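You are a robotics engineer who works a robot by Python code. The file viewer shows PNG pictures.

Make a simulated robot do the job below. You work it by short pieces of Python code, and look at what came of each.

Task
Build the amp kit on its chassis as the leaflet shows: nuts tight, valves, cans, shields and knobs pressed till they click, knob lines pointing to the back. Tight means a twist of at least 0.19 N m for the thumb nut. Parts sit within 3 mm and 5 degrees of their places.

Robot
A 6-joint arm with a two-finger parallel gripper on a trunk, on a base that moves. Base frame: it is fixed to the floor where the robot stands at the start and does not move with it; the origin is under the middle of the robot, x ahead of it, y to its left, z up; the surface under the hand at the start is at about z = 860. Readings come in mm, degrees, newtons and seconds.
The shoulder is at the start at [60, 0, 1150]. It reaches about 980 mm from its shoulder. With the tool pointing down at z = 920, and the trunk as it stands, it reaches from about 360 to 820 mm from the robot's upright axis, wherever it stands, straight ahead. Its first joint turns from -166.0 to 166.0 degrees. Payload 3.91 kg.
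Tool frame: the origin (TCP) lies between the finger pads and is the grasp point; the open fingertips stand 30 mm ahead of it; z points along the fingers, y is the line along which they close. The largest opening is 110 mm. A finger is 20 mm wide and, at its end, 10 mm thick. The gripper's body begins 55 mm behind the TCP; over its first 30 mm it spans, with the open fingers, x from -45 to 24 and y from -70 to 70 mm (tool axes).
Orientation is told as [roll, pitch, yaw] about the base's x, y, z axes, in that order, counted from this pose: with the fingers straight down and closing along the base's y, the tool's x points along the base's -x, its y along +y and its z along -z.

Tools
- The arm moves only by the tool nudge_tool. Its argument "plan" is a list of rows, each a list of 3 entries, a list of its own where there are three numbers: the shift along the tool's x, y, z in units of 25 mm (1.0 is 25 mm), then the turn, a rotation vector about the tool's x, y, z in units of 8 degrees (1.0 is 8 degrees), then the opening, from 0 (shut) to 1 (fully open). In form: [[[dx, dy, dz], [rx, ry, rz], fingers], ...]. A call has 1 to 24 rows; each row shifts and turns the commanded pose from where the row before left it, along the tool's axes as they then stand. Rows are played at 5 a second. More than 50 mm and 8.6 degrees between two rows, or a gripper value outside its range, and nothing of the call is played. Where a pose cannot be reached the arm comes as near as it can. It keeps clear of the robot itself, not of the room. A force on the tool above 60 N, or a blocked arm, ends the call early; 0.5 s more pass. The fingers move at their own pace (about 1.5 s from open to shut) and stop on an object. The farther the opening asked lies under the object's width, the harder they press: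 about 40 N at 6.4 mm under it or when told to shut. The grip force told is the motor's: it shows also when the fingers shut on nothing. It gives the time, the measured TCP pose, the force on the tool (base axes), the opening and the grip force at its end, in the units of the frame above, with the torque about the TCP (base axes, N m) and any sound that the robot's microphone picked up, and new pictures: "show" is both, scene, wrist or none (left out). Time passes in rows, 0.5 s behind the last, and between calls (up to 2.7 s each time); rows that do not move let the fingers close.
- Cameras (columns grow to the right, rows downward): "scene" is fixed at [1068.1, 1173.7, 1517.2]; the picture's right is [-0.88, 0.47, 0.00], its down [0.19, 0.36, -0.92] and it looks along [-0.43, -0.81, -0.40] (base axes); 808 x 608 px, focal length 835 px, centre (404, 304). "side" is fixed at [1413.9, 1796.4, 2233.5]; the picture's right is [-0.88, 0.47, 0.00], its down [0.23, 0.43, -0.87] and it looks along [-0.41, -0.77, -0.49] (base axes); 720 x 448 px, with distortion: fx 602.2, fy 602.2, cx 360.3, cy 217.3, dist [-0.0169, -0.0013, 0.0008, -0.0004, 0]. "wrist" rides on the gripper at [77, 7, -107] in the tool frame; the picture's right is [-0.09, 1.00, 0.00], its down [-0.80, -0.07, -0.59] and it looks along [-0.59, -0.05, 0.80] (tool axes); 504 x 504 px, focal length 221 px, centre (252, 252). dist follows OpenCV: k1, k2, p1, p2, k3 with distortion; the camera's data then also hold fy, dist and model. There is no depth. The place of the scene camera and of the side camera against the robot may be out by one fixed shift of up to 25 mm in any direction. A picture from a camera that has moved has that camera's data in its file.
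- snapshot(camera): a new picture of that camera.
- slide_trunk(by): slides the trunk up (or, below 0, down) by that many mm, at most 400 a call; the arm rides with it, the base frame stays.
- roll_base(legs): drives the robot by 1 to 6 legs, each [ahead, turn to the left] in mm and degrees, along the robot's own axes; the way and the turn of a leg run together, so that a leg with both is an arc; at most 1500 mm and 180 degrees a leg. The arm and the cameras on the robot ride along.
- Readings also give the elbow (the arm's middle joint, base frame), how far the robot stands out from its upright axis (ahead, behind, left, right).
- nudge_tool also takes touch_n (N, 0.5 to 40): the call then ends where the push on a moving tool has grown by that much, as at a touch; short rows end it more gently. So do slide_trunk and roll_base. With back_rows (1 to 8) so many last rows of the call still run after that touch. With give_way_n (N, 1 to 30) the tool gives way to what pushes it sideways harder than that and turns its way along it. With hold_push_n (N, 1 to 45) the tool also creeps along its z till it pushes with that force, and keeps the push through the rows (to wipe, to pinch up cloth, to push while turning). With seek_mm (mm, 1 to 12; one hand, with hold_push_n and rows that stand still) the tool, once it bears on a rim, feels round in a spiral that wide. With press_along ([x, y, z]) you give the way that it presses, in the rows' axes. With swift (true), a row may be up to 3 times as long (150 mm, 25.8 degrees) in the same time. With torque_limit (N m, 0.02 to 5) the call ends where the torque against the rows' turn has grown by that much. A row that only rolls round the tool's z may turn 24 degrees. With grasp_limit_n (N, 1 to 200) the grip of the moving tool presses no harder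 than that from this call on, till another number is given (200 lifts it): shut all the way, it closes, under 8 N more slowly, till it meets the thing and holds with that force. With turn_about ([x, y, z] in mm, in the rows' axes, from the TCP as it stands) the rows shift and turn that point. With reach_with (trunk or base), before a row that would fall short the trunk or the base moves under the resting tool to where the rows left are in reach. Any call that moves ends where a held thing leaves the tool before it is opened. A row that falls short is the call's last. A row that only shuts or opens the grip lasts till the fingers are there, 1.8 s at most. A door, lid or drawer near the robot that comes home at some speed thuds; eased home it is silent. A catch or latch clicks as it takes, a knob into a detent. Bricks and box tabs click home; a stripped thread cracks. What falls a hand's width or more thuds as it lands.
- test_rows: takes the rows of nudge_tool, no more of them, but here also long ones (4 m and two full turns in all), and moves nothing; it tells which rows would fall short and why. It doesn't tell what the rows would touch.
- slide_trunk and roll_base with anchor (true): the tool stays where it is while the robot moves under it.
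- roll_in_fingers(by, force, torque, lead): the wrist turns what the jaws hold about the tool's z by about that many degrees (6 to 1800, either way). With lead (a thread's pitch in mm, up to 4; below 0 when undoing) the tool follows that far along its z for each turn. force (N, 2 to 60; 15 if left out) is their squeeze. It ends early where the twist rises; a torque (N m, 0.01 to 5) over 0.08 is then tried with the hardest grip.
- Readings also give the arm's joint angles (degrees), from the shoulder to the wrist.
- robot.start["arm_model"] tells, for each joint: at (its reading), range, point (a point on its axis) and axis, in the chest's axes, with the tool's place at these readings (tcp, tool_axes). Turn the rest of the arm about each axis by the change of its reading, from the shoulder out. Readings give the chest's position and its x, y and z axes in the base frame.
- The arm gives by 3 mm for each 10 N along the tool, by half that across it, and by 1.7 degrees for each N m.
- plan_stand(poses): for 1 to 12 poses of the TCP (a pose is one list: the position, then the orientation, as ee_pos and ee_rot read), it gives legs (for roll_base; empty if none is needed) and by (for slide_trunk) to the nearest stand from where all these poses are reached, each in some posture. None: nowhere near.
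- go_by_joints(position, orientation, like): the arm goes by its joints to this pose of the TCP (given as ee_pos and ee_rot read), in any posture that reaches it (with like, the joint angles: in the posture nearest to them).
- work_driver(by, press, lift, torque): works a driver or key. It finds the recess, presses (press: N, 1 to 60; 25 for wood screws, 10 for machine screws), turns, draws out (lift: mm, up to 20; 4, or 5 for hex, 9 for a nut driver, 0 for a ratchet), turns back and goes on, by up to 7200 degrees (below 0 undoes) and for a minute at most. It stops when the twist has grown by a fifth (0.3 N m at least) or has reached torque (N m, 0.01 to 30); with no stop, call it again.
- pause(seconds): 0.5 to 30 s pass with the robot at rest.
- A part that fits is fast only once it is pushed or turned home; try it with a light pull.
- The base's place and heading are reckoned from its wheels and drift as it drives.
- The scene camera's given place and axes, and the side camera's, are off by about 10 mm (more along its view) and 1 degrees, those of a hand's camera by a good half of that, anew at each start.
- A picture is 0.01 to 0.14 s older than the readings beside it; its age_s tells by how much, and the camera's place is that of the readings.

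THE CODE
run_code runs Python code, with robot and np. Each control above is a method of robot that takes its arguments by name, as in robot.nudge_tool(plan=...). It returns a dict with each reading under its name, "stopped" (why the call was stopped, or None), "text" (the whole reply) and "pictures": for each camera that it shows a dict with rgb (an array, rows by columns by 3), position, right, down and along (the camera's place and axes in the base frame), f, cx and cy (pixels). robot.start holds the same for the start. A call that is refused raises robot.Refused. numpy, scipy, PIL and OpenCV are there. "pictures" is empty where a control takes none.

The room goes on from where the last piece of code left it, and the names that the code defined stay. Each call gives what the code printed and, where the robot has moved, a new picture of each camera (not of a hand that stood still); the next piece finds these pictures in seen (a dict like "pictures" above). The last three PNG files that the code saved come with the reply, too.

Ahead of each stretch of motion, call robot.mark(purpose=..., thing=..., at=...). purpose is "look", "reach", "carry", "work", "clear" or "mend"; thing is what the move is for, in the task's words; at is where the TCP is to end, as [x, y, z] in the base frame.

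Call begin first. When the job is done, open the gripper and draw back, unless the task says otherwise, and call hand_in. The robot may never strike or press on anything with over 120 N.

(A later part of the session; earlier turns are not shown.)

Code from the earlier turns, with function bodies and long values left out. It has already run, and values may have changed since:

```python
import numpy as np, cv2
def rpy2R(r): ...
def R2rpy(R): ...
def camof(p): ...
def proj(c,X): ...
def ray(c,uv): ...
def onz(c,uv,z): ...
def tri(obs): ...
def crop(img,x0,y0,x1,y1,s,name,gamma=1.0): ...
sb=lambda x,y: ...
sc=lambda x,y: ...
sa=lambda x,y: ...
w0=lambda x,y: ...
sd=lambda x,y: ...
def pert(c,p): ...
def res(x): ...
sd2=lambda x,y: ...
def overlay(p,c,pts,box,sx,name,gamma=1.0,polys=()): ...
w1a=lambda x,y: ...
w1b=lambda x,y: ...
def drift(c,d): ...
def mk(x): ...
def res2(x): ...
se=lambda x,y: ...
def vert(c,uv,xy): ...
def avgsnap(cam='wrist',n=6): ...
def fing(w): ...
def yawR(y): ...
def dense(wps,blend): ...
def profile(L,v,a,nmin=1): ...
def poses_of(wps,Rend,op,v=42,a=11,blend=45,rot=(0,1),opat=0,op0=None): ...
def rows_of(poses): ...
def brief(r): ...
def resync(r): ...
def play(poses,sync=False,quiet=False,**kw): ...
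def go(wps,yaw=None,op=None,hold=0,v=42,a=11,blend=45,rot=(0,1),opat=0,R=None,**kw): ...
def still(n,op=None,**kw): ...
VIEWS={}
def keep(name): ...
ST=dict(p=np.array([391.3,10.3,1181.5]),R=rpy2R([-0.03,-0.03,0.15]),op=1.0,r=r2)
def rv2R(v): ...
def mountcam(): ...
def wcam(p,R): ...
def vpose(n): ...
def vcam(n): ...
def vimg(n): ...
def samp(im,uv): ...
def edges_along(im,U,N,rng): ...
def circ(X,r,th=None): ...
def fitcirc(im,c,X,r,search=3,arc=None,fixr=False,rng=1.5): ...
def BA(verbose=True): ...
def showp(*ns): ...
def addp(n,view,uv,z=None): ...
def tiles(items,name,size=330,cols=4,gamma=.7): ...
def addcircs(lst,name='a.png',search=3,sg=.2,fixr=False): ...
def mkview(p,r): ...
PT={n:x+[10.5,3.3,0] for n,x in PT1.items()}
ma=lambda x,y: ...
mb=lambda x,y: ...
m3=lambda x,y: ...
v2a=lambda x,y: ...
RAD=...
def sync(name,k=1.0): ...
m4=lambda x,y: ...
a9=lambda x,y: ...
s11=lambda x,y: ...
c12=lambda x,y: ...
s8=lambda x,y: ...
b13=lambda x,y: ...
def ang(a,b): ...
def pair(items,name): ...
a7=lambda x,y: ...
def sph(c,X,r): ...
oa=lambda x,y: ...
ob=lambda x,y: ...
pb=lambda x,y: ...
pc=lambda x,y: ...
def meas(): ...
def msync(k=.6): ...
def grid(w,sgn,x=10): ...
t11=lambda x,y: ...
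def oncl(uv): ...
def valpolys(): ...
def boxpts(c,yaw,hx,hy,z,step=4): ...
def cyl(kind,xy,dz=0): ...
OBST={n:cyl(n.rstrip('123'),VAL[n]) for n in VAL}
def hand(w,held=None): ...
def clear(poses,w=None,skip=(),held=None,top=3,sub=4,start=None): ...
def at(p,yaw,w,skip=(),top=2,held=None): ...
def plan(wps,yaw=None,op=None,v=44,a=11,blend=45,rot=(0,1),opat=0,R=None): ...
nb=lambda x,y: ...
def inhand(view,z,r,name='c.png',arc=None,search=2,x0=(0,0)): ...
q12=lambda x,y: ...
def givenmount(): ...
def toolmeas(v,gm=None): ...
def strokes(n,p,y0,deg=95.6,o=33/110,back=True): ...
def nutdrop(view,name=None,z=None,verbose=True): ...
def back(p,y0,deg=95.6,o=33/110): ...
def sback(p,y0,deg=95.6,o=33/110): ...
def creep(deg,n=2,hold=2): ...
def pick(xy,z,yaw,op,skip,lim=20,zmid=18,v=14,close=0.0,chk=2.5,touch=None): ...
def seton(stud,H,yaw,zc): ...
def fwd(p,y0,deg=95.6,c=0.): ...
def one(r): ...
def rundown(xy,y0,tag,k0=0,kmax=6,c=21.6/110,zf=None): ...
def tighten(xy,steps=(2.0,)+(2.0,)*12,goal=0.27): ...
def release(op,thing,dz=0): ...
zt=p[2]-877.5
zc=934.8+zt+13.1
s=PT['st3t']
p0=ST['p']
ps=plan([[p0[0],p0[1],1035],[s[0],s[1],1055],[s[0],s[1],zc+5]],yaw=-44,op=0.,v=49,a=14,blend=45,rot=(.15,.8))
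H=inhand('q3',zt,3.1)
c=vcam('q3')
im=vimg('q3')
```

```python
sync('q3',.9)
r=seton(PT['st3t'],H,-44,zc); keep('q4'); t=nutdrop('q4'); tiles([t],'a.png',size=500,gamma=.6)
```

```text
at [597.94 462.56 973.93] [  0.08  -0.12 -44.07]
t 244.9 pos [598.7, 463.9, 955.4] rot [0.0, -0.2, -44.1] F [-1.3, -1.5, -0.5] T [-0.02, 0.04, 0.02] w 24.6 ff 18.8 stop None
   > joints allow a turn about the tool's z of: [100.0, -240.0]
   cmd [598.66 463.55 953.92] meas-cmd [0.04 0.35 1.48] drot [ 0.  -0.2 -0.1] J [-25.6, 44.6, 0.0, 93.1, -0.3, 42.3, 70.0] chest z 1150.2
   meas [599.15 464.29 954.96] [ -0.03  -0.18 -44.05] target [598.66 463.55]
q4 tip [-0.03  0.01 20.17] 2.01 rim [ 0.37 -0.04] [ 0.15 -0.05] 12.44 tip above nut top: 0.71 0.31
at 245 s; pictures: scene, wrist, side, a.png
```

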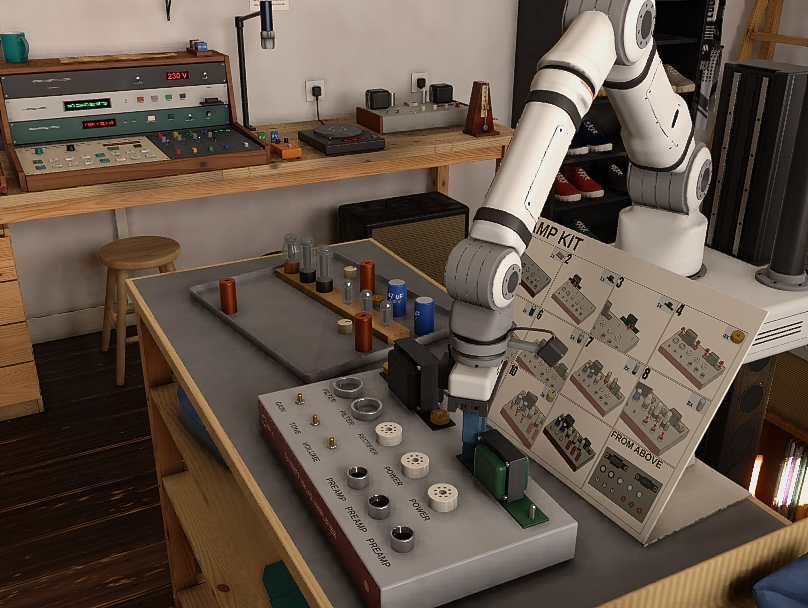

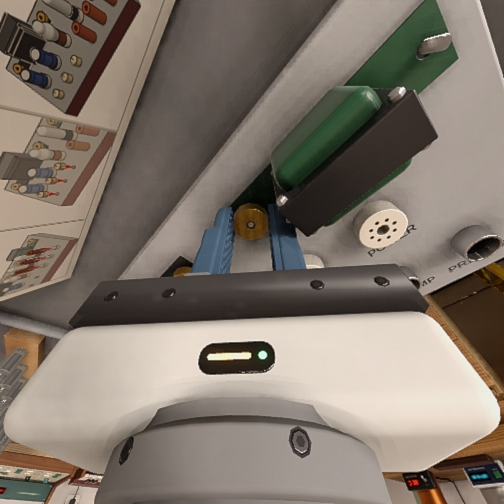

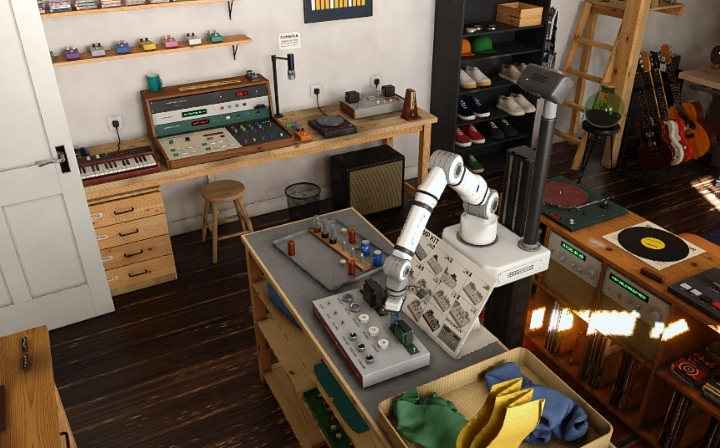

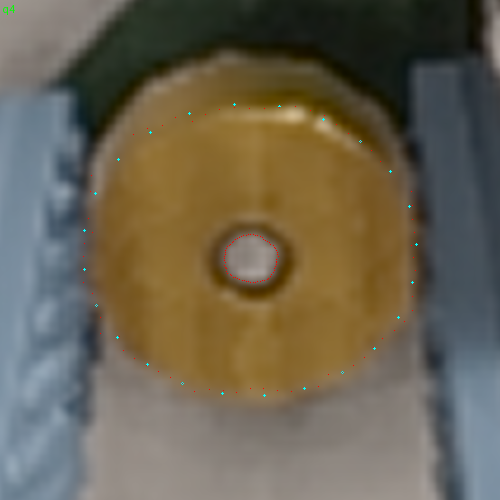

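```python
xy=np.array([598.8,463.7])
for y in(-44,-70,-92,-115,-139.6): print(y,at([*xy,951],y,33,skip=('st3t','chassis'),top=2))
robot.mark(purpose='work',thing='thumb nut',at=[598.8,463.7,951.])
pz=np.array([xy[0],xy[1],ST['p'][2]-.6])
r=play(fwd(pz,-44),sync=True,hold_push_n=5); keep('q5'); t=nutdrop('q5'); tiles([t],'a.png',size=400,gamma=.6); print(vpose('q5')[0],ST['p'])
```

```text
-44 [('output', 1.4, 'finger'), ('oct2', 38.4, 'tip')]
-70 [('output', 14.0, 'finger'), ('oct2', 31.7, 'tip')]
-92 [('output', 21.3, 'finger'), ('oct2', 32.7, 'tip')]
-115 [('output', 13.9, 'finger'), ('oct2', 31.5, 'tip')]
-139.6 [('output', 2.2, 'finger'), ('oct2', 34.2, 'tip')]
t 246.6 pos [600.2, 463.4, 954.5] rot [0.1, 0.2, -139.2] F [1.6, -1.6, 5.0] T [0.0, 0.01, 0.02] w 24.6 ff 18.2 stop None
   > joints allow a turn about the tool's z of: [0.0, -330.0]
   cmd [598.8  463.7  954.36] meas-cmd [ 1.4  -0.3   0.14] drot [0.1 0.2 0.4] J [-25.5, 44.7, 0.0, 93.0, 0.1, 42.2, 164.8] chest z 1150.2
q5 tip [ 0.11  0.07 19.78] 2.01 rim [0.21 0.01] [-0.    0.06] 12.42 tip above nut top: 0.18 -0.20
[600.07 463.67 954.58] [600.2 463.4 954.5]
at 247 s; pictures: scene, wrist, side, a.png
```

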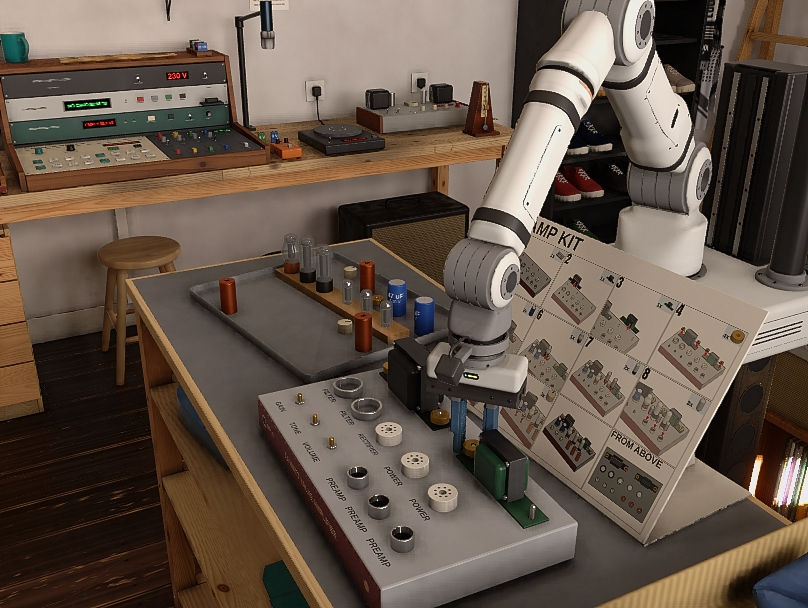

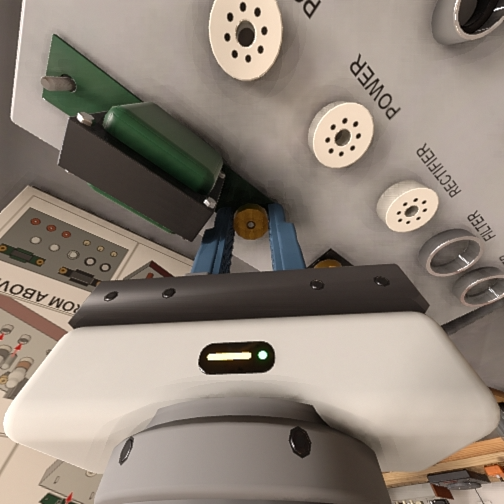

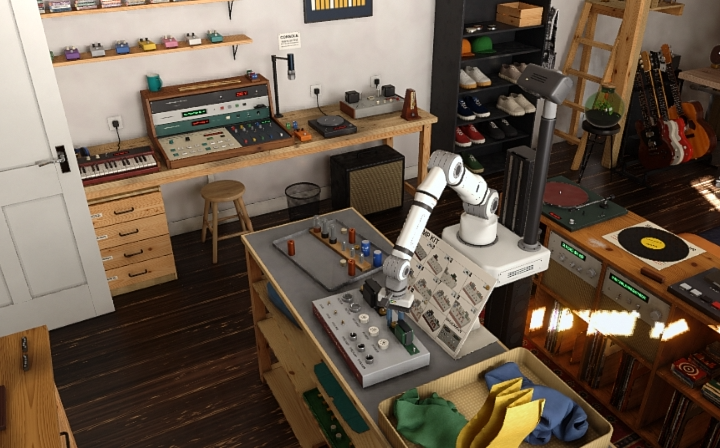

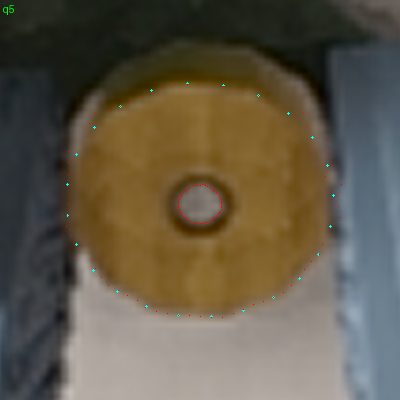

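```python
ST['p']=np.array([599.4,463.55,953.2]); ST['R']=yawR(-139.5)
xy=np.array([598.9,463.5])
r=rundown(xy,-44.2,'r',0,3)
```

```text
t 253.7 pos [598.2, 463.6, 951.0] yaw [-0.1, 0.4, -139.8] F [2.8, 0.4, 2.9] Tz 0.06 w 24.6 ff 19.1  []
r0 tip [ 0.57  0.12 16.63] 2.06 rim [1.11 0.2 ] [0.74 0.11] 12.3 tip above nut top: 0.93 0.29
  t 259.6 pos [600.1, 464.4, 953.6] yaw [0.0, 0.1, -140.1] F [1.7, -1.8, 1.1] Tz 0.03 w 24.2 ff 19.1  []
r1 tip [ 0.39  0.1  19.22] 2.04 rim [1.16 0.21] [0.8  0.16] 12.3 tip above nut top: 1.35 0.72
  t 266.1 pos [598.2, 463.5, 952.4] yaw [-0.1, 0.1, -140.0] F [2.4, -2.5, -0.3] Tz 0.0 w 23.9 ff 15.2  []
r2 tip [ 0.76  0.11 17.96] 2.03 rim [1.86 0.13] [1.39 0.05] 12.16 tip above nut top: 1.91 1.09
at 266 s; pictures: scene, wrist, side, a.png
```

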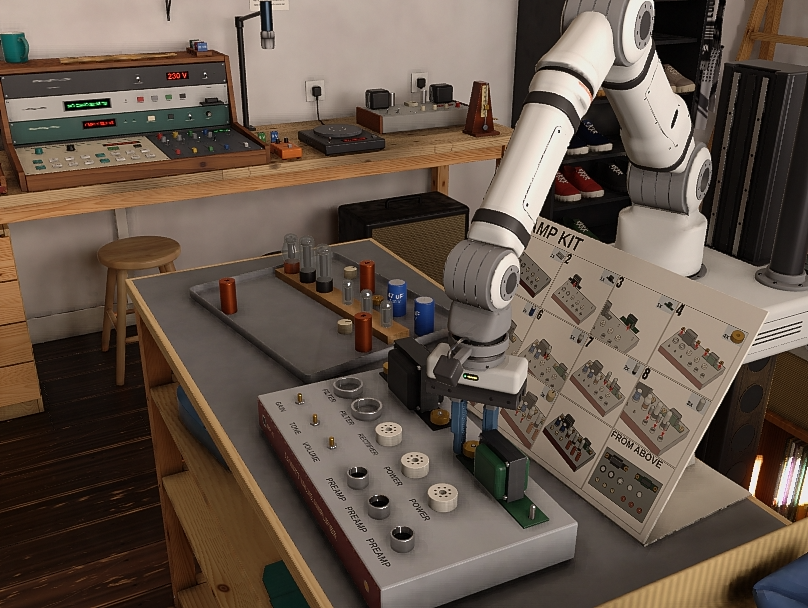

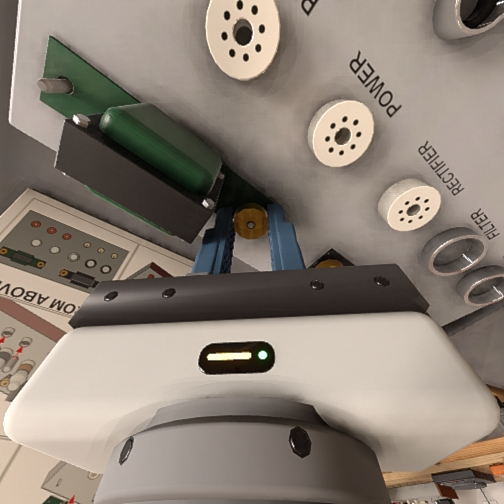

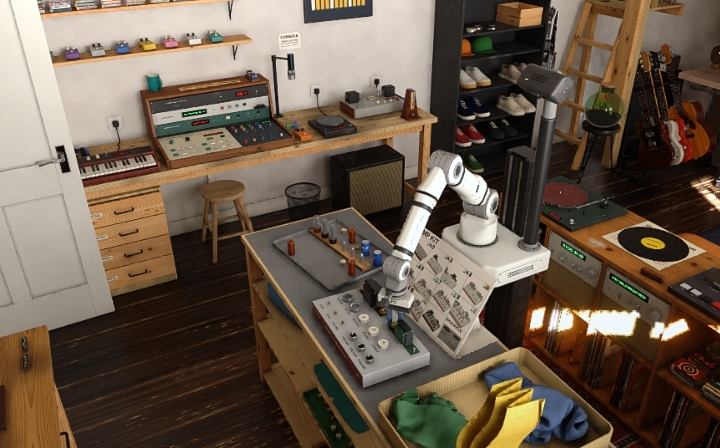

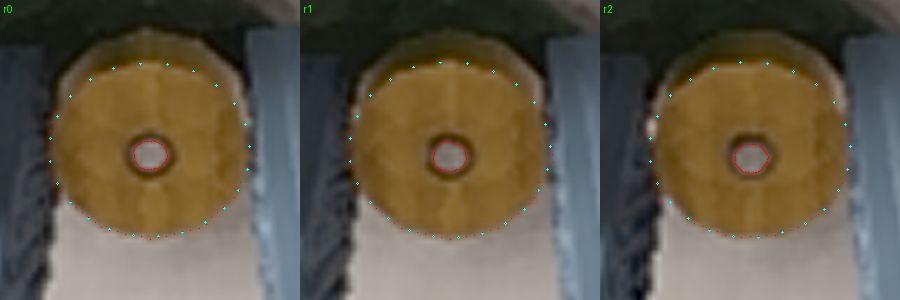

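```python
xy=np.array([599.2,463.2])
r=rundown(xy,-44.2,'r',3,10,zf=951.)
```

```text
t 272.0 pos [598.6, 462.9, 952.9] yaw [-0.4, 0.2, -139.9] F [2.9, -1.7, 1.3] Tz 0.03 w 23.5 ff 8.3  []
r3 tip [ 1.22  0.09 17.22] 2.02 rim [2.56 0.31] [2.12 0.28] 12.25 tip above nut top: 2.31 1.55
  t 278.3 pos [599.0, 464.6, 951.9] yaw [-0.2, 0.4, -139.9] F [2.3, 1.3, 0.3] Tz 0.03 w 23.4 ff 10.2  []
r4 tip [ 0.51 -0.04 16.95] 1.96 rim [2.14 0.31] [1.62 0.37] 12.15 tip above nut top: 2.80 1.90
  t 284.8 pos [598.9, 464.5, 951.8] yaw [0.0, 0.2, -140.0] F [2.4, 0.9, -0.1] Tz 0.07 w 23.4 ff 9.7  []
r5 tip [ 0.48  0.06 16.9 ] 2.08 rim [2.73 0.32] [2.1  0.27] 12.07 tip above nut top: 3.86 2.77
  t 292.8 pos [599.1, 464.6, 951.8] yaw [-0.2, 0.4, -140.0] F [2.2, 2.1, -0.4] Tz 0.05 w 23.4 ff 11.7  []
r6 tip [ 0.33 -0.   16.85] 1.99 rim [2.74 0.32] [2.07 0.38] 12.03 tip above nut top: 4.12 2.98
  t 296.6 pos [599.0, 464.6, 952.0] yaw [-0.1, 0.4, -121.4] F [0.0, -0.1, -0.8] Tz 0.0 w 33.4 ff 0.0 stopped in row 11: the torque grew by the amount asked; the commanded pose is now the measured one []
at 297 s; pictures: scene, wrist, side, a.png
```

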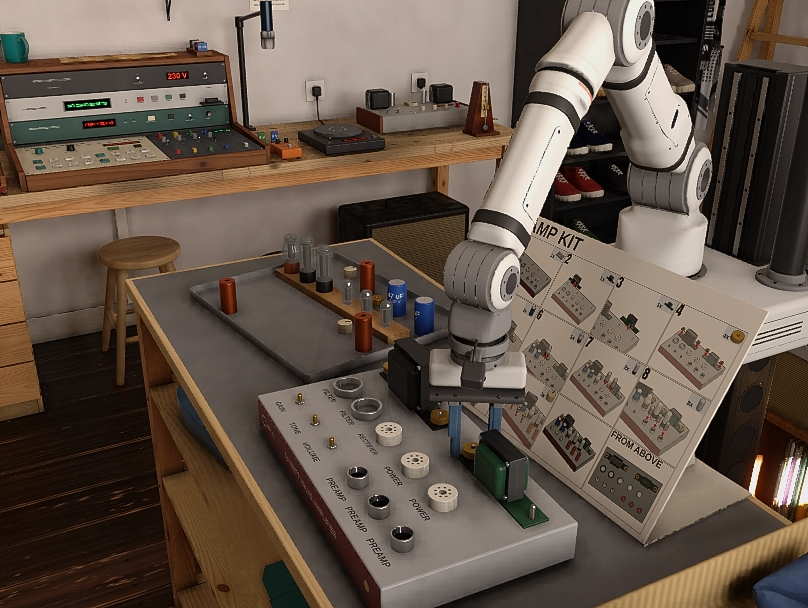

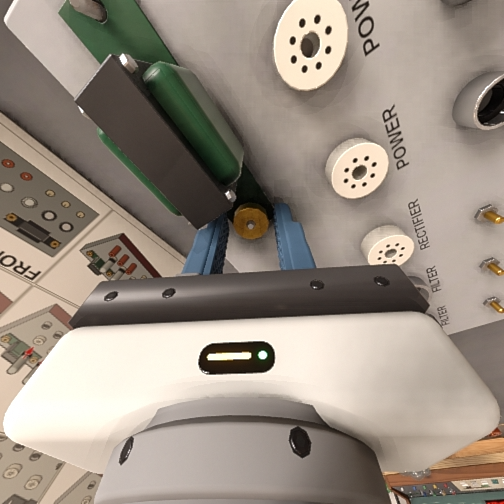

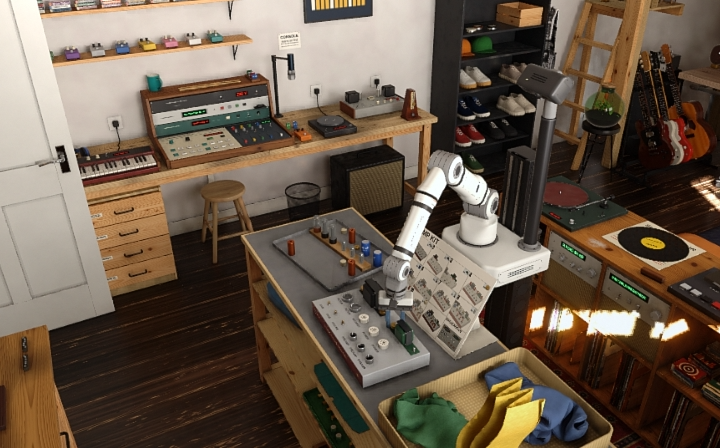

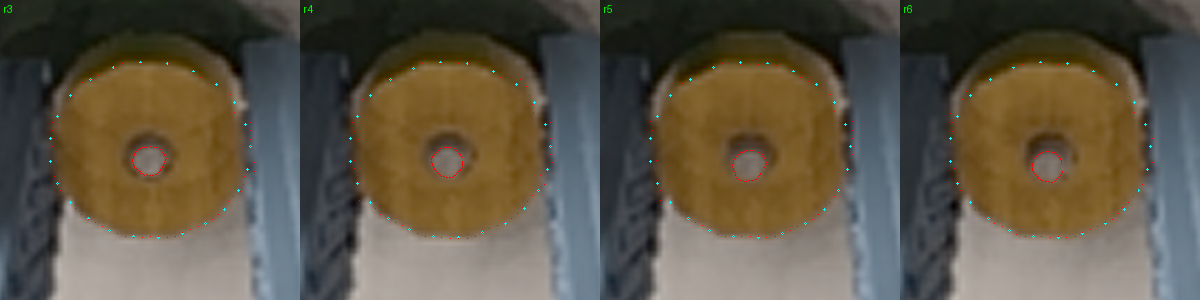

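```python
print(ST['p'],R2rpy(ST['R']))
p,R=meas(); print(p,R2rpy(R)); 
pz=np.array([599.1,463.8,951.3])
ST['p'],ST['R']=p,R
r=play([(pz,yawR(-113),33/110),(pz,yawR(-105),33/110),(pz,yawR(-105),0.)],quiet=True,grasp_limit_n=200); one(r)
for i in range(12):
    T=r['ft_torque'][2]; d=float(np.clip((.31-T)/.05,1.2,5)); r=creep(d,hold=1)
    if r['ft_torque'][2]>.27 or r['ee_rot'][2]<-135: break
```

```text
[599.  464.6 952. ] [  -0.1    0.4 -121.4]
[599.03 464.86 952.07] [  -0.11    0.42 -121.38]
  t 298.1 pos [597.4, 463.1, 951.6] yaw [0.0, 0.0, -105.3] F [-2.1, 0.7, 0.2] Tz 0.1 w 24.2 ff 40.0  []
  yaw -108.9 J 134.4 T [0.01, 0.0, 0.24] F [-1.1, 0.8, 0.4] w 24.2 []
  yaw -110.4 J 135.9 T [-0.03, -0.07, 0.17] F [-1.4, 0.9, 0.5] w 24.3 []
  yaw -113.5 J 139.0 T [0.01, 0.01, 0.15] F [0.0, -0.7, 0.2] w 24.2 []
  yaw -116.6 J 142.6 T [0.0, 0.1, 0.06] F [0.3, -0.4, 0.6] w 23.5 []
  yaw -121.7 J 147.2 T [0.0, 0.02, 0.0] F [-3.5, 0.3, 0.0] w 23.5 []
  yaw -126.5 J 152.3 T [0.05, 0.07, 0.13] F [-3.4, 0.3, 1.9] w 22.6 []
  yaw -129.9 J 155.3 T [0.02, 0.03, 0.3] F [-4.8, -1.3, 0.6] w 22.9 []
at 303 s; pictures: scene, wrist, side
```

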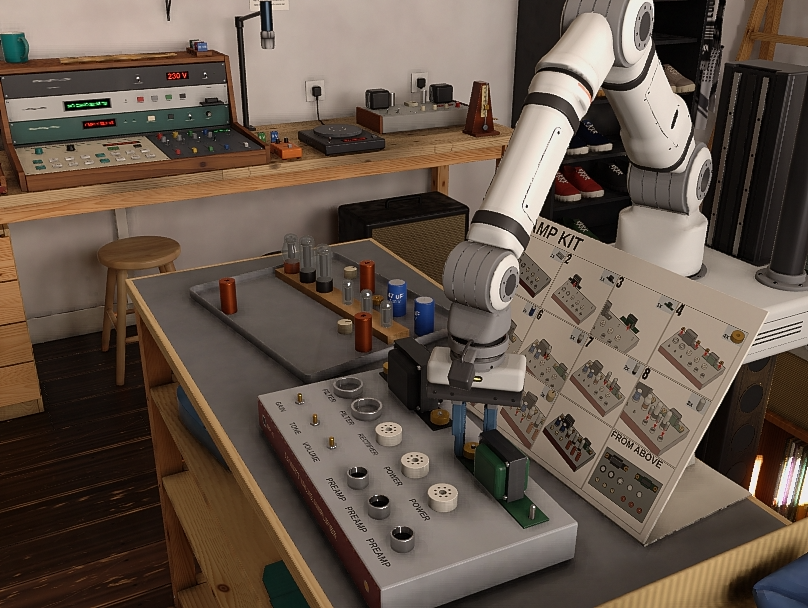

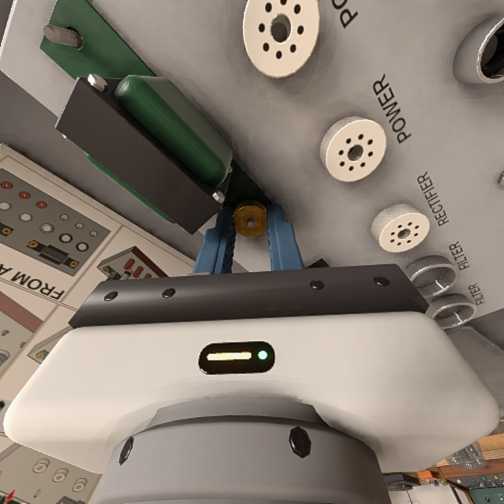

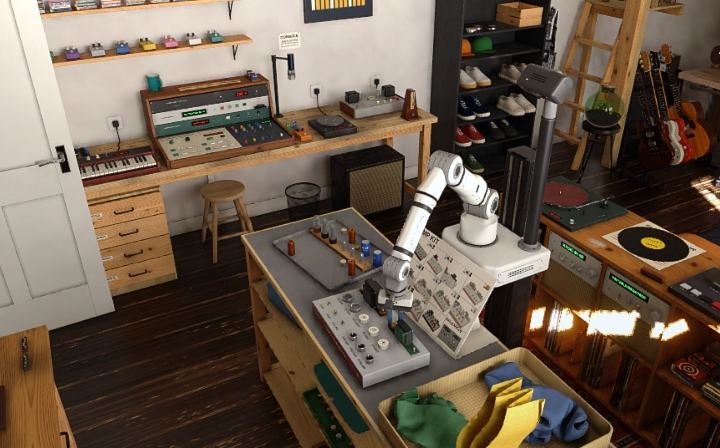

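```python
print(OBST['nutB'])
OBST['nutC']=np.array([[599.,463.4,13,932.]])
n3=PT['nut3'][:2]
for yaw in(-30,-20,-12,-5,5):
    print(yaw,at([*n3,897.3],yaw,34,skip=('nut3',),top=3))
```

```text
[[595.7  377.47  13.   932.  ]]
-30 [('can1', 11.4, 'finger'), ('shB', 11.7, 'finger'), ('rack', 15.3, 'tip')]
-20 [('can1', 7.3, 'finger'), ('shB', 12.3, 'finger'), ('rack', 18.2, 'tip')]
-12 [('can1', 5.2, 'finger'), ('shB', 13.3, 'finger'), ('rack', 20.9, 'tip')]
-5 [('can1', 4.6, 'finger'), ('shB', 13.4, 'finger'), ('pw2', 20.8, 'flange')]
5 [('can1', 5.8, 'finger'), ('pw2', 10.6, 'flange'), ('shB', 12.0, 'finger')]
at 303 s; pictures: none, as the robot has not moved
```

```python
for yaw in(-45,-38,-34,-30,-27): print(yaw,at([*n3,897.3],yaw,36,skip=('nut3',),top=4))
r=release(.3,'thumb nut')
p0=ST['p'].copy()
robot.mark(purpose='reach',thing='thumb nut',at=[float(n3[0]),float(n3[1]),897.3])
ps=plan([[p0[0],p0[1],1050],[n3[0],n3[1],1040],[n3[0],n3[1],962]],yaw=-30,op=36/110,v=48,a=12,blend=40,rot=(.12,.85),opat=.2)
print(len(ps),clear(ps,skip=('nutC','st3t'),top=5))
```

```text
-45 [('kn1', 11.3, 'tip'), ('rack', 11.5, 'tip'), ('shB', 14.5, 'finger'), ('can1', 19.3, 'finger')]
-38 [('shB', 12.2, 'finger'), ('rack', 12.8, 'tip'), ('kn1', 14.3, 'tip'), ('can1', 15.5, 'finger')]
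-34 [('shB', 11.3, 'finger'), ('can1', 13.3, 'finger'), ('rack', 13.6, 'tip'), ('kn1', 16.2, 'tip')]
-30 [('shB', 10.8, 'finger'), ('can1', 11.2, 'finger'), ('rack', 14.7, 'tip'), ('kn1', 18.1, 'tip')]
-27 [('can1', 9.7, 'finger'), ('shB', 10.7, 'finger'), ('rack', 15.4, 'tip'), ('kn1', 19.4, 'tip')]
  t 304.4 pos [597.1, 463.3, 951.3] yaw [-0.1, -0.3, -129.9] F [0.4, 0.2, -0.2] Tz 0.03 w 32.6 ff 0.1  []
   meas [598.1  462.93 950.95] [  -0.12   -0.22 -129.93] err [-1.   -0.87 -0.35]
21 [((8.1, 'finger', [598.0, 463.0, 953.0]), 'output'), ((14.6, 'tip', [447.0, -112.0, 962.0]), 'can1'), ((16.5, 'tip', [447.0, -112.0, 962.0]), 'shB'), ((18.0, 'tip', [598.0, 463.0, 953.0]), 'chassis'), ((27.2, 'tip', [547.0, 269.0, 1047.0]), 'mains')]
at 304 s; pictures: scene, wrist, side
```

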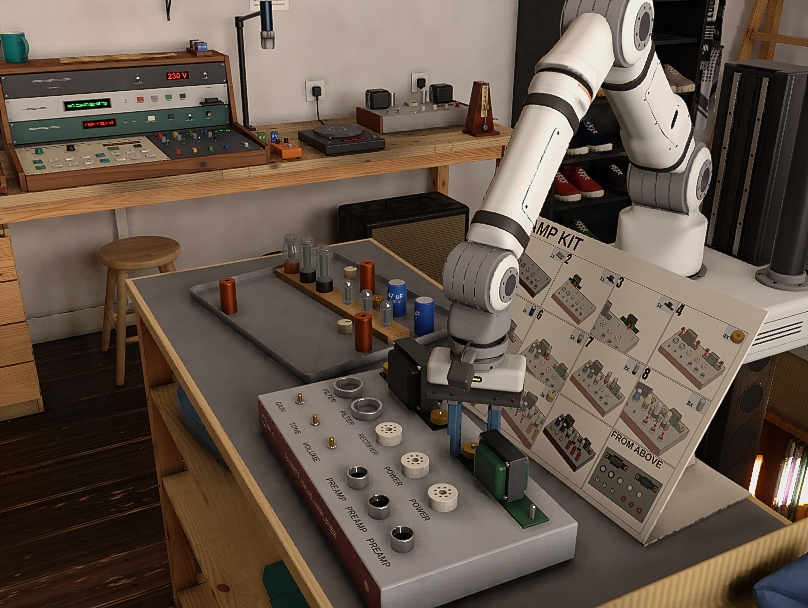

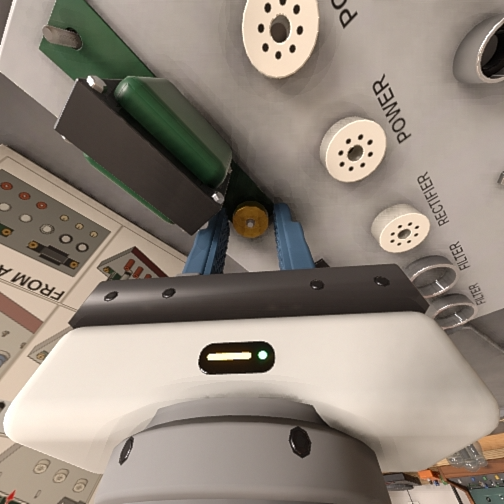

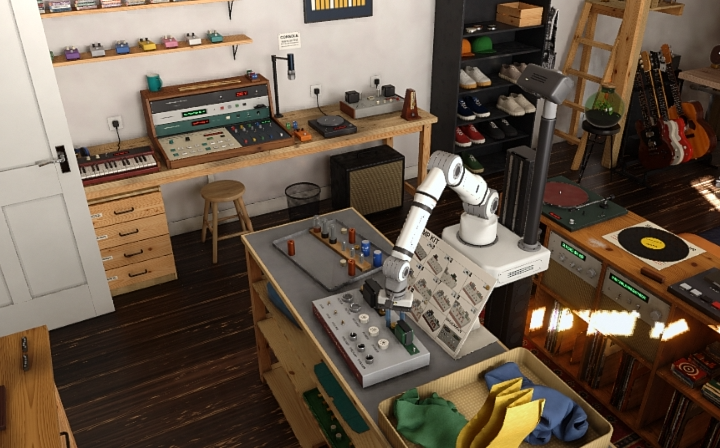

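```python
ps=plan([[p0[0],p0[1],1050],[n3[0],n3[1],1040],[n3[0],n3[1],960]],yaw=-35,op=36/110,v=48,a=12,blend=40,rot=(.12,.85),opat=.2)
print(len(ps),clear(ps,skip=('nutC','st3t'),top=3))
r=play(ps); keep('s0'); p,R=vpose('s0'); print(p)
c=vcam('s0'); print({k:proj(c,PT[k]).round(0) for k in['nut3','kn1','kn2','kn3','shB','shC','can1','can2']})
```

```text
20 [((8.1, 'finger', [598.0, 463.0, 953.0]), 'output'), ((16.0, 'tip', [447.0, -112.0, 960.0]), 'can1'), ((16.4, 'tip', [447.0, -112.0, 960.0]), 'shB')]
t 308.8 pos [440.4, -111.7, 960.3] rot [0.4, -0.1, -35.4] F [-0.6, 0.1, 0.0] T [-0.01, -0.02, -0.01] w 35.7 ff 0.0 stop None
   > joints allow a turn about the tool's z of: [170.0, -160.0]
   cmd [ 446.76 -111.55  960.  ] meas-cmd [-6.36 -0.15  0.3 ] drot [ 0.4 -0.1 -0.4] J [41.2, 34.8, 0.0, 112.8, 0.5, 32.4, -6.1] chest z 1149.6
[ 440.91 -111.2   959.94]
{'nut3': array([255., 196.]), 'kn1': array([214., 157.]), 'kn2': array([150., 268.]), 'kn3': array([382., 223.]), 'shB': array([195., 254.]), 'shC': array([518., 192.]), 'can1': array([307., 159.]), 'can2': array([471.,  15.])}
at 309 s; pictures: scene, wrist, side
```

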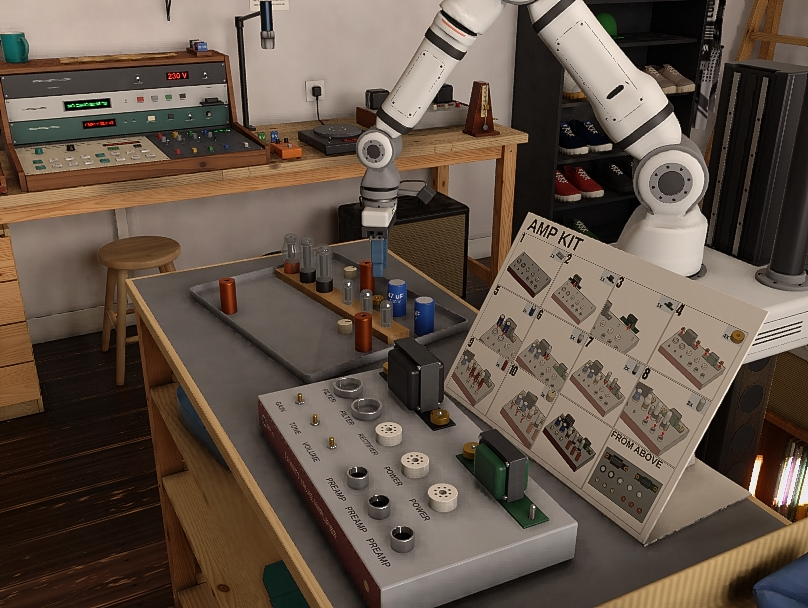

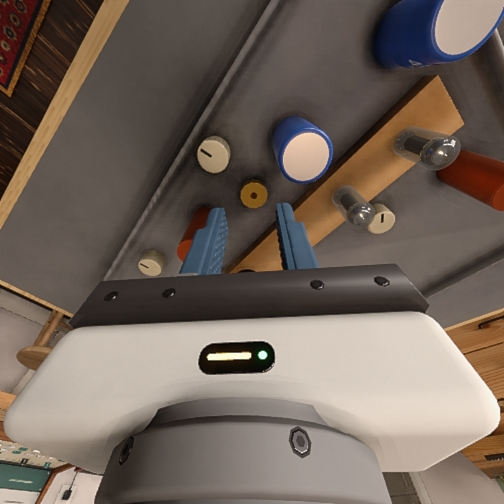

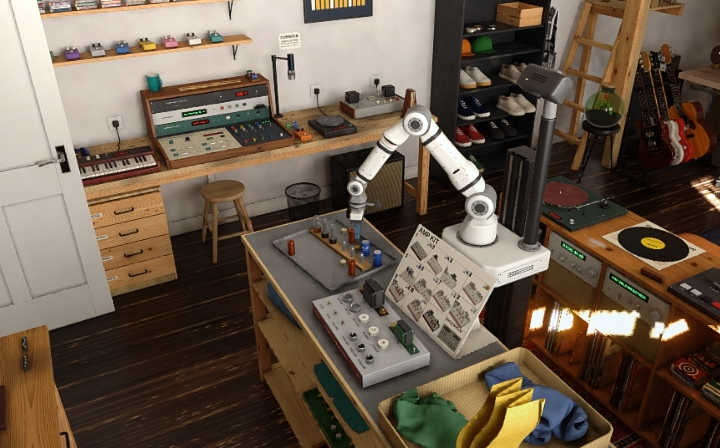

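```python
addcircs([('s0','nut3'),('s0','kn1'),('s0','can1'),('s0','kn3',[(60,300)])][:3],'a.png',search=3); BA(False)
print(vpose('s0')[0],R2rpy(vpose('s0')[1])); showp('nut3','kn1','can1')
```

```text
s0 nut3 [ 446.11 -112.08  877.49] d [-0.65 -0.53] r 12.73 res 0.12
s0 kn1 [ 396.96 -115.11  882.04] d [-0.8  -0.69] r 13.00 res 0.10
s0 can1 [432.58 -57.65 926.31] d [-0.9  -0.36] r 14.71 res 0.07
[ 441.55 -110.87  959.88] [  0.37  -0.08 -35.46]
nut3 [ 446.71 -111.66  877.5 ] sd [0.22 0.23 0.54] ['S', 'v0', 'D', 'v1', 'v2', 'n0', 'p0', 's0']
kn1 [ 397.64 -114.64  882.05] sd [0.26 0.27 0.55] ['v0', 'v1', 'v2', 's0']
can1 [433.3  -57.33 926.26] sd [0.25 0.25 0.58] ['S', 'v0', 'D', 'v1', 'v2', 's0']
at 309 s; pictures: a.png
```

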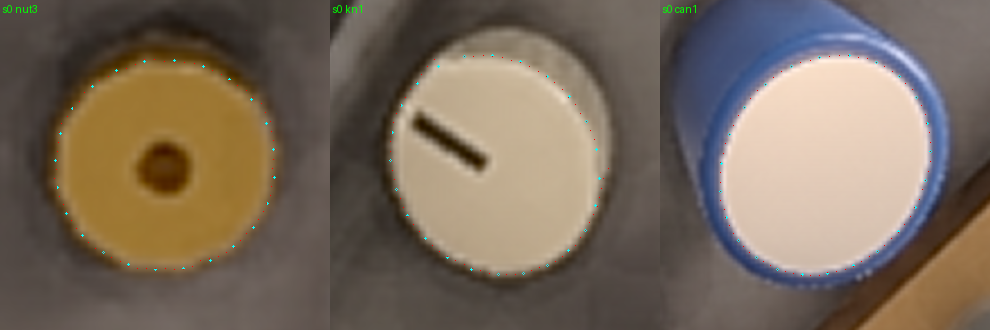

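```python
sync('s0',.97); xy=PT['nut3'][:2]
ps=poses_of([[xy[0],xy[1],935],[xy[0],xy[1],897.3]],yawR(-35),36/110,v=13,a=5,blend=8,rot=(0,.4))
print(clear(ps,skip=('nut3',)))
ps+=[ps[-1],(ps[-1][0],ps[-1][1],0.)]
r=play(ps,grasp_limit_n=20); keep('s1'); p,R=vpose('s1'); zt=p[2]-877.5; print(p,zt)
H=inhand('s1',zt,3.1)
```

```text
at [ 441.71 -110.89  959.89] [  0.36  -0.08 -35.44]
[((11.4, 'finger', [447.0, -112.0, 897.0]), 'shB'), ((12.7, 'tip', [442.0, -111.0, 958.0]), 'can1'), ((13.4, 'tip', [447.0, -112.0, 912.0]), 'rack')]
t 311.9 pos [446.0, -111.6, 898.3] rot [-0.2, 0.0, -35.1] F [0.2, 0.0, -0.9] T [0.02, 0.0, -0.01] w 24.0 ff 19.2 stop None
   > mean force: [-0.16, 0.02, 0.3]
   > joints allow a turn about the tool's z of: [170.0, -160.0]
   cmd [ 446.71 -111.66  897.3 ] meas-cmd [-0.71  0.06  1.  ] drot [-0.2  0.  -0.1] J [40.6, 42.6, 0.0, 111.4, -0.5, 25.9, -5.0] chest z 1149.5
[ 446.58 -111.69  897.7 ] 20.197589750855627
   in hand [-0.34 -0.06 20.2 ] r 3.19 res 0.09
at 312 s; pictures: scene, wrist, side, c.png
```

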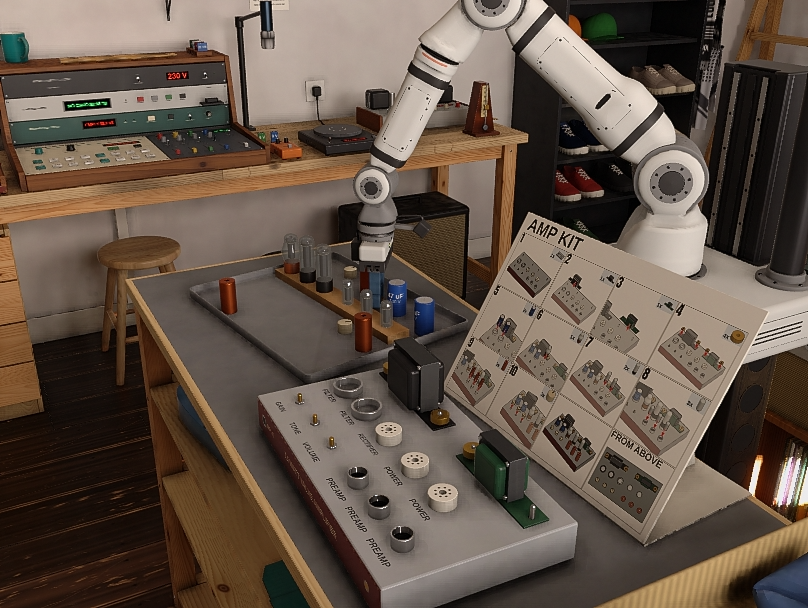

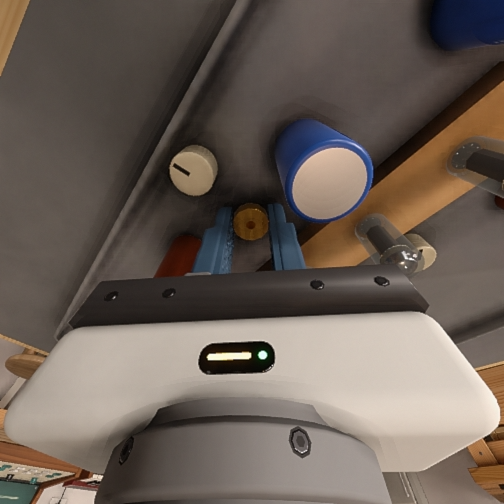

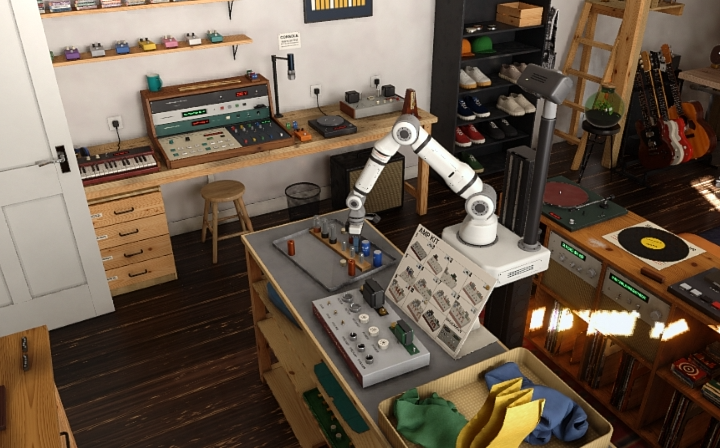

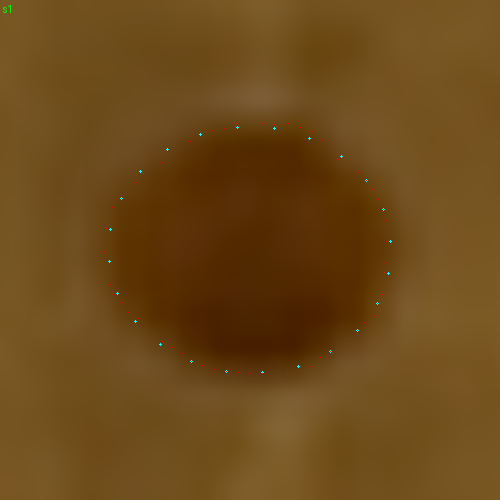

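```python
del OBST['nut3']; sync('s1',.4)
zc=934.8+zt+13.1; s=PT['st4t']; p0=ST['p'].copy()
robot.mark(purpose='carry',thing='thumb nut',at=[float(s[0]),float(s[1]),954.])
ps=plan([[p0[0],p0[1],1005],[520,150,1058],[s[0],s[1]+4,1050],[s[0],s[1],1014]],yaw=100,op=0.,v=49,a=13,blend=35,rot=(.12,1.))
print(len(ps),clear(ps,w=25,held=(13,34),skip=('st4t',),top=5))
print([(p.round(0).tolist(),round(R2rpy(R)[2])) for p,R,o in ps])
t=robot.test_rows(plan=rows_of(ps[:24]))['text']; print(t)
```

```text
at [ 446.66 -111.67  897.46] [ -0.09  -0.02 -35.01]
22 [((15.0, 'finger', [447.0, -112.0, 924.0]), 'can1'), ((15.9, 'finger', [447.0, -112.0, 899.0]), 'shB'), ((16.6, 'tip', [447.0, -112.0, 910.0]), 'kn1'), ((17.3, 'tip', [447.0, -112.0, 899.0]), 'rack'), ((17.9, 'held', [604.0, 594.0, 1014.0]), 'output')]
[([447.0, -112.0, 905.0], -35), ([447.0, -112.0, 924.0], -35), ([447.0, -112.0, 956.0], -35), ([449.0, -103.0, 998.0], -35), ([460.0, -63.0, 1015.0], -27), ([473.0, -19.0, 1024.0], -18), ([485.0, 24.0, 1033.0], -10), ([497.0, 68.0, 1041.0], -2), ([509.0, 111.0, 1050.0], 7), ([520.0, 156.0, 1057.0], 15), ([529.0, 201.0, 1057.0], 23), ([538.0, 246.0, 1056.0], 32), ([546.0, 291.0, 1055.0], 40), ([555.0, 337.0, 1055.0], 48), ([563.0, 382.0, 1054.0], 57), ([572.0, 427.0, 1053.0], 65), ([580.0, 473.0, 1052.0], 73), ([589.0, 518.0, 1051.0], 81), ([597.0, 561.0, 1051.0], 89), ([602.0, 589.0, 1040.0], 95), ([604.0, 594.0, 1021.0], 99), ([604.0, 594.0, 1014.0], 100)]
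every row is in reach
at 312 s; pictures: scene, wrist, side
```

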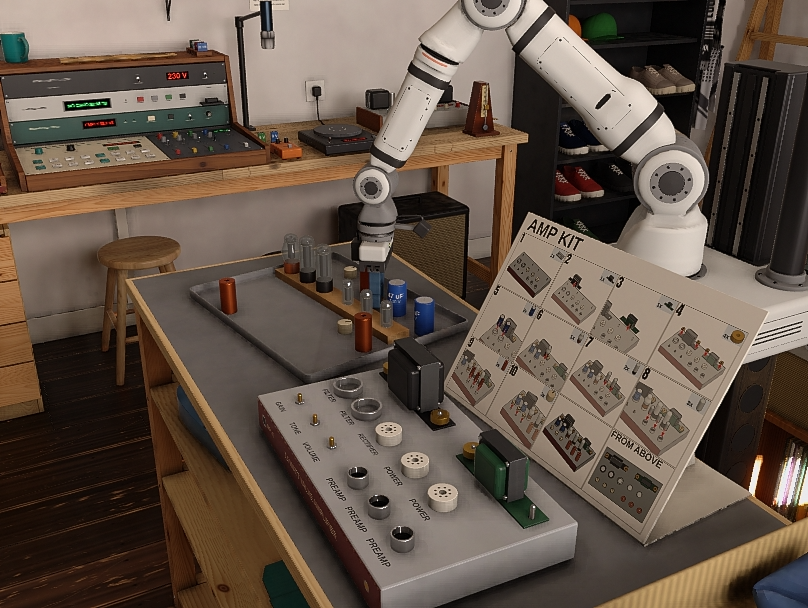

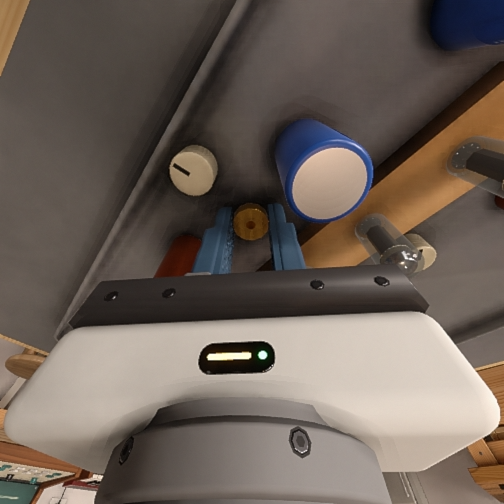

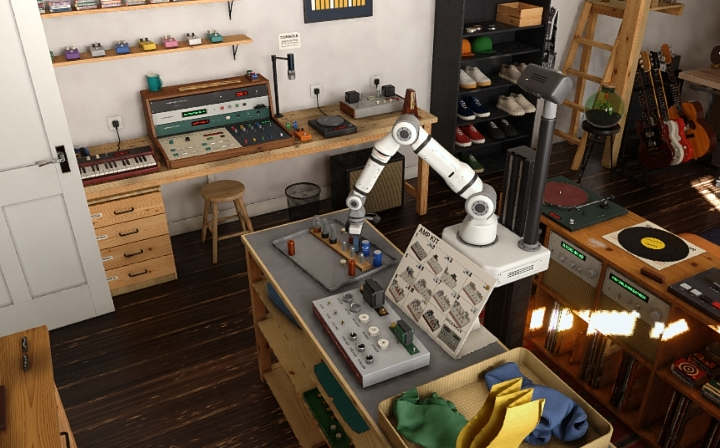

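```python
r=play(ps); keep('s2'); H=inhand('s2',zt,3.1)
c=vcam('s2'); print(vpose('s2')[0],{k:proj(c,PT[k]).round(0) for k in ['oct1','oct2','oct3','nov1','nov2','nov3','st4t']})
```

```text
t 316.8 pos [605.6, 594.8, 1011.9] rot [-0.1, 0.2, 99.8] F [-0.2, 0.6, 0.3] T [-0.02, 0.03, 0.01] w 24.0 ff 19.5 stop None
   > joints allow a turn about the tool's z of: [230.0, -100.0]
   cmd [ 603.67  593.51 1014.  ] meas-cmd [ 1.93  1.29 -2.1 ] drot [-0.1  0.2 -0.2] J [-35.6, 48.9, 0.0, 73.8, -0.1, 57.3, -63.9] chest z 1149.5
   in hand [-0.71 -0.08 20.2 ] r 3.21 res 0.10
[ 605.71  594.49 1011.4 ] {'oct1': array([ 108., -449.]), 'oct2': array([145., -75.]), 'oct3': array([162.,  88.]), 'nov1': array([  -6., -121.]), 'nov2': array([47., 43.]), 'nov3': array([ 78., 143.]), 'st4t': array([254., 192.])}
at 317 s; pictures: scene, wrist, side, c.png
```

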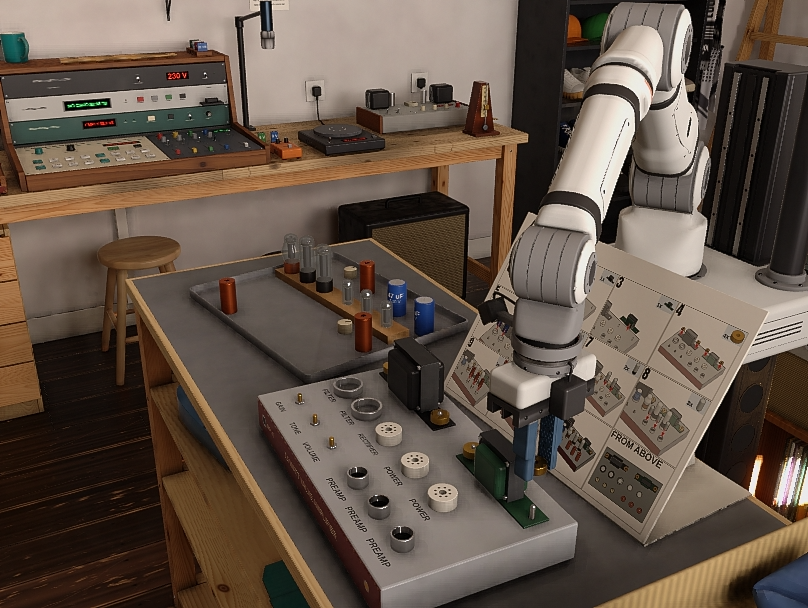

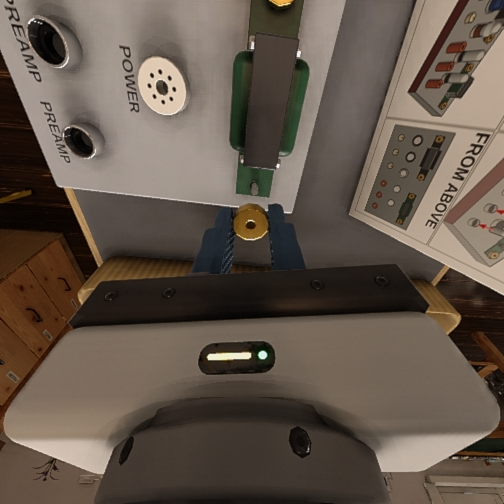

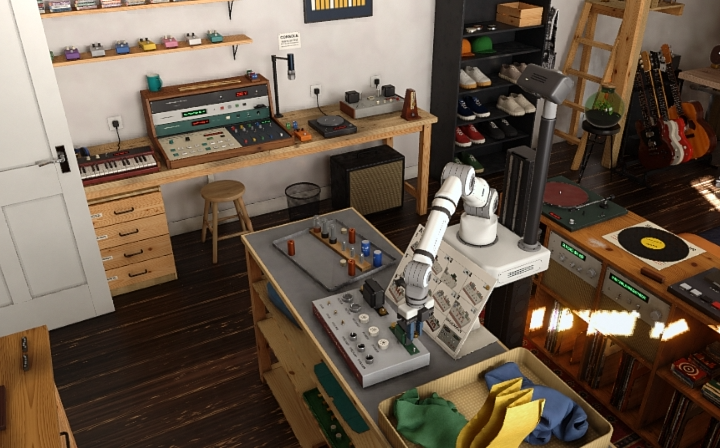

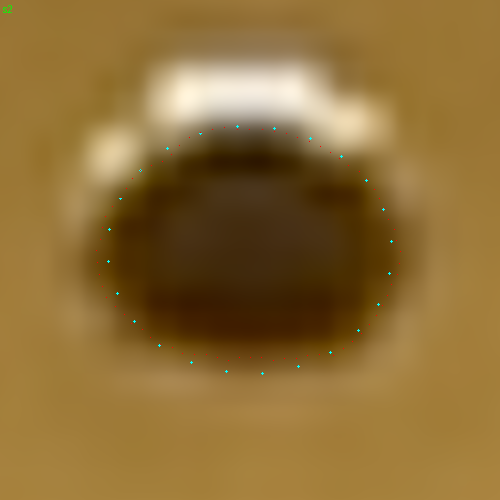

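```python
addcircs([('s2','oct3'),('s2','nov2'),('s2','nov3')],'a.png',search=3); BA(False); showp('st4t')
sync('s2',.9); H=np.array([-.42,-.06,zt]); s=PT['st4t']
T=s[:2]-(yawR(135.5)@H)[:2]
ps=poses_of([[T[0],T[1],zc+5]],yawR(135.5),0.,v=9,a=4,rot=(0,1))
print(len(ps),clear(ps,w=25,held=(13,34),skip=('st4t',)))
for y in(135.5,88,40): print(y,at([*s[:2],951],y,33,skip=('st4t','chassis'),top=1))
r=play(ps); keep('s3')
c=vcam('s3'); print(vpose('s3')[0],{k:proj(c,PT[k]).round(0) for k in ['oct1','oct2','oct3','nov1','nov2','nov3','st4t']})
```

```text
s2 oct3 [676.49 522.85 929.52] d [-0.53  0.08] r 16.92 res 0.08
s2 nov2 [747.68 504.99 930.88] d [-0.44 -0.26] r 10.76 res 0.09
s2 nov3 [749.8  565.11 930.86] d [-0.5   0.01] r 10.81 res 0.12
st4t [603.54 593.5  931.53] sd [0.3  0.3  0.54] ['S', 'D', 'o2', 'o3']
   at [ 605.82  594.37 1011.61] [-0.1   0.15 99.81]
7 [((4.2, 'finger', [604.0, 593.0, 973.0]), 'output'), ((26.1, 'held', [604.0, 593.0, 973.0]), 'chassis'), ((72.5, 'held', [604.0, 593.0, 973.0]), 'oct3')]
135.5 [('output', 2.4, 'finger')]
88 [('output', 21.6, 'finger')]
40 [('output', 1.7, 'finger')]
t 318.7 pos [604.0, 592.2, 973.8] rot [0.1, 0.1, 135.5] F [-0.5, -0.7, 0.3] T [0.05, -0.01, -0.01] w 24.0 ff 19.7 stop None
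   > joints allow a turn about the tool's z of: [270.0, -70.0]
   cmd [603.79 593.16 973.1 ] meas-cmd [ 0.21 -0.96  0.7 ] drot [ 0.1  0.1 -0. ] J [-35.6, 51.5, 0.0, 75.2, -0.1, 53.4, -99.8] chest z 1149.5
[604.38 593.13 973.48] {'oct1': array([ 636., -616.]), 'oct2': array([ 351., -158.]), 'oct3': array([233.,  32.]), 'nov1': array([ 201., -588.]), 'nov2': array([ 103., -204.]), 'nov3': array([ 55., -14.]), 'st4t': array([252., 212.])}
at 319 s; pictures: scene, wrist, side, a.png
```

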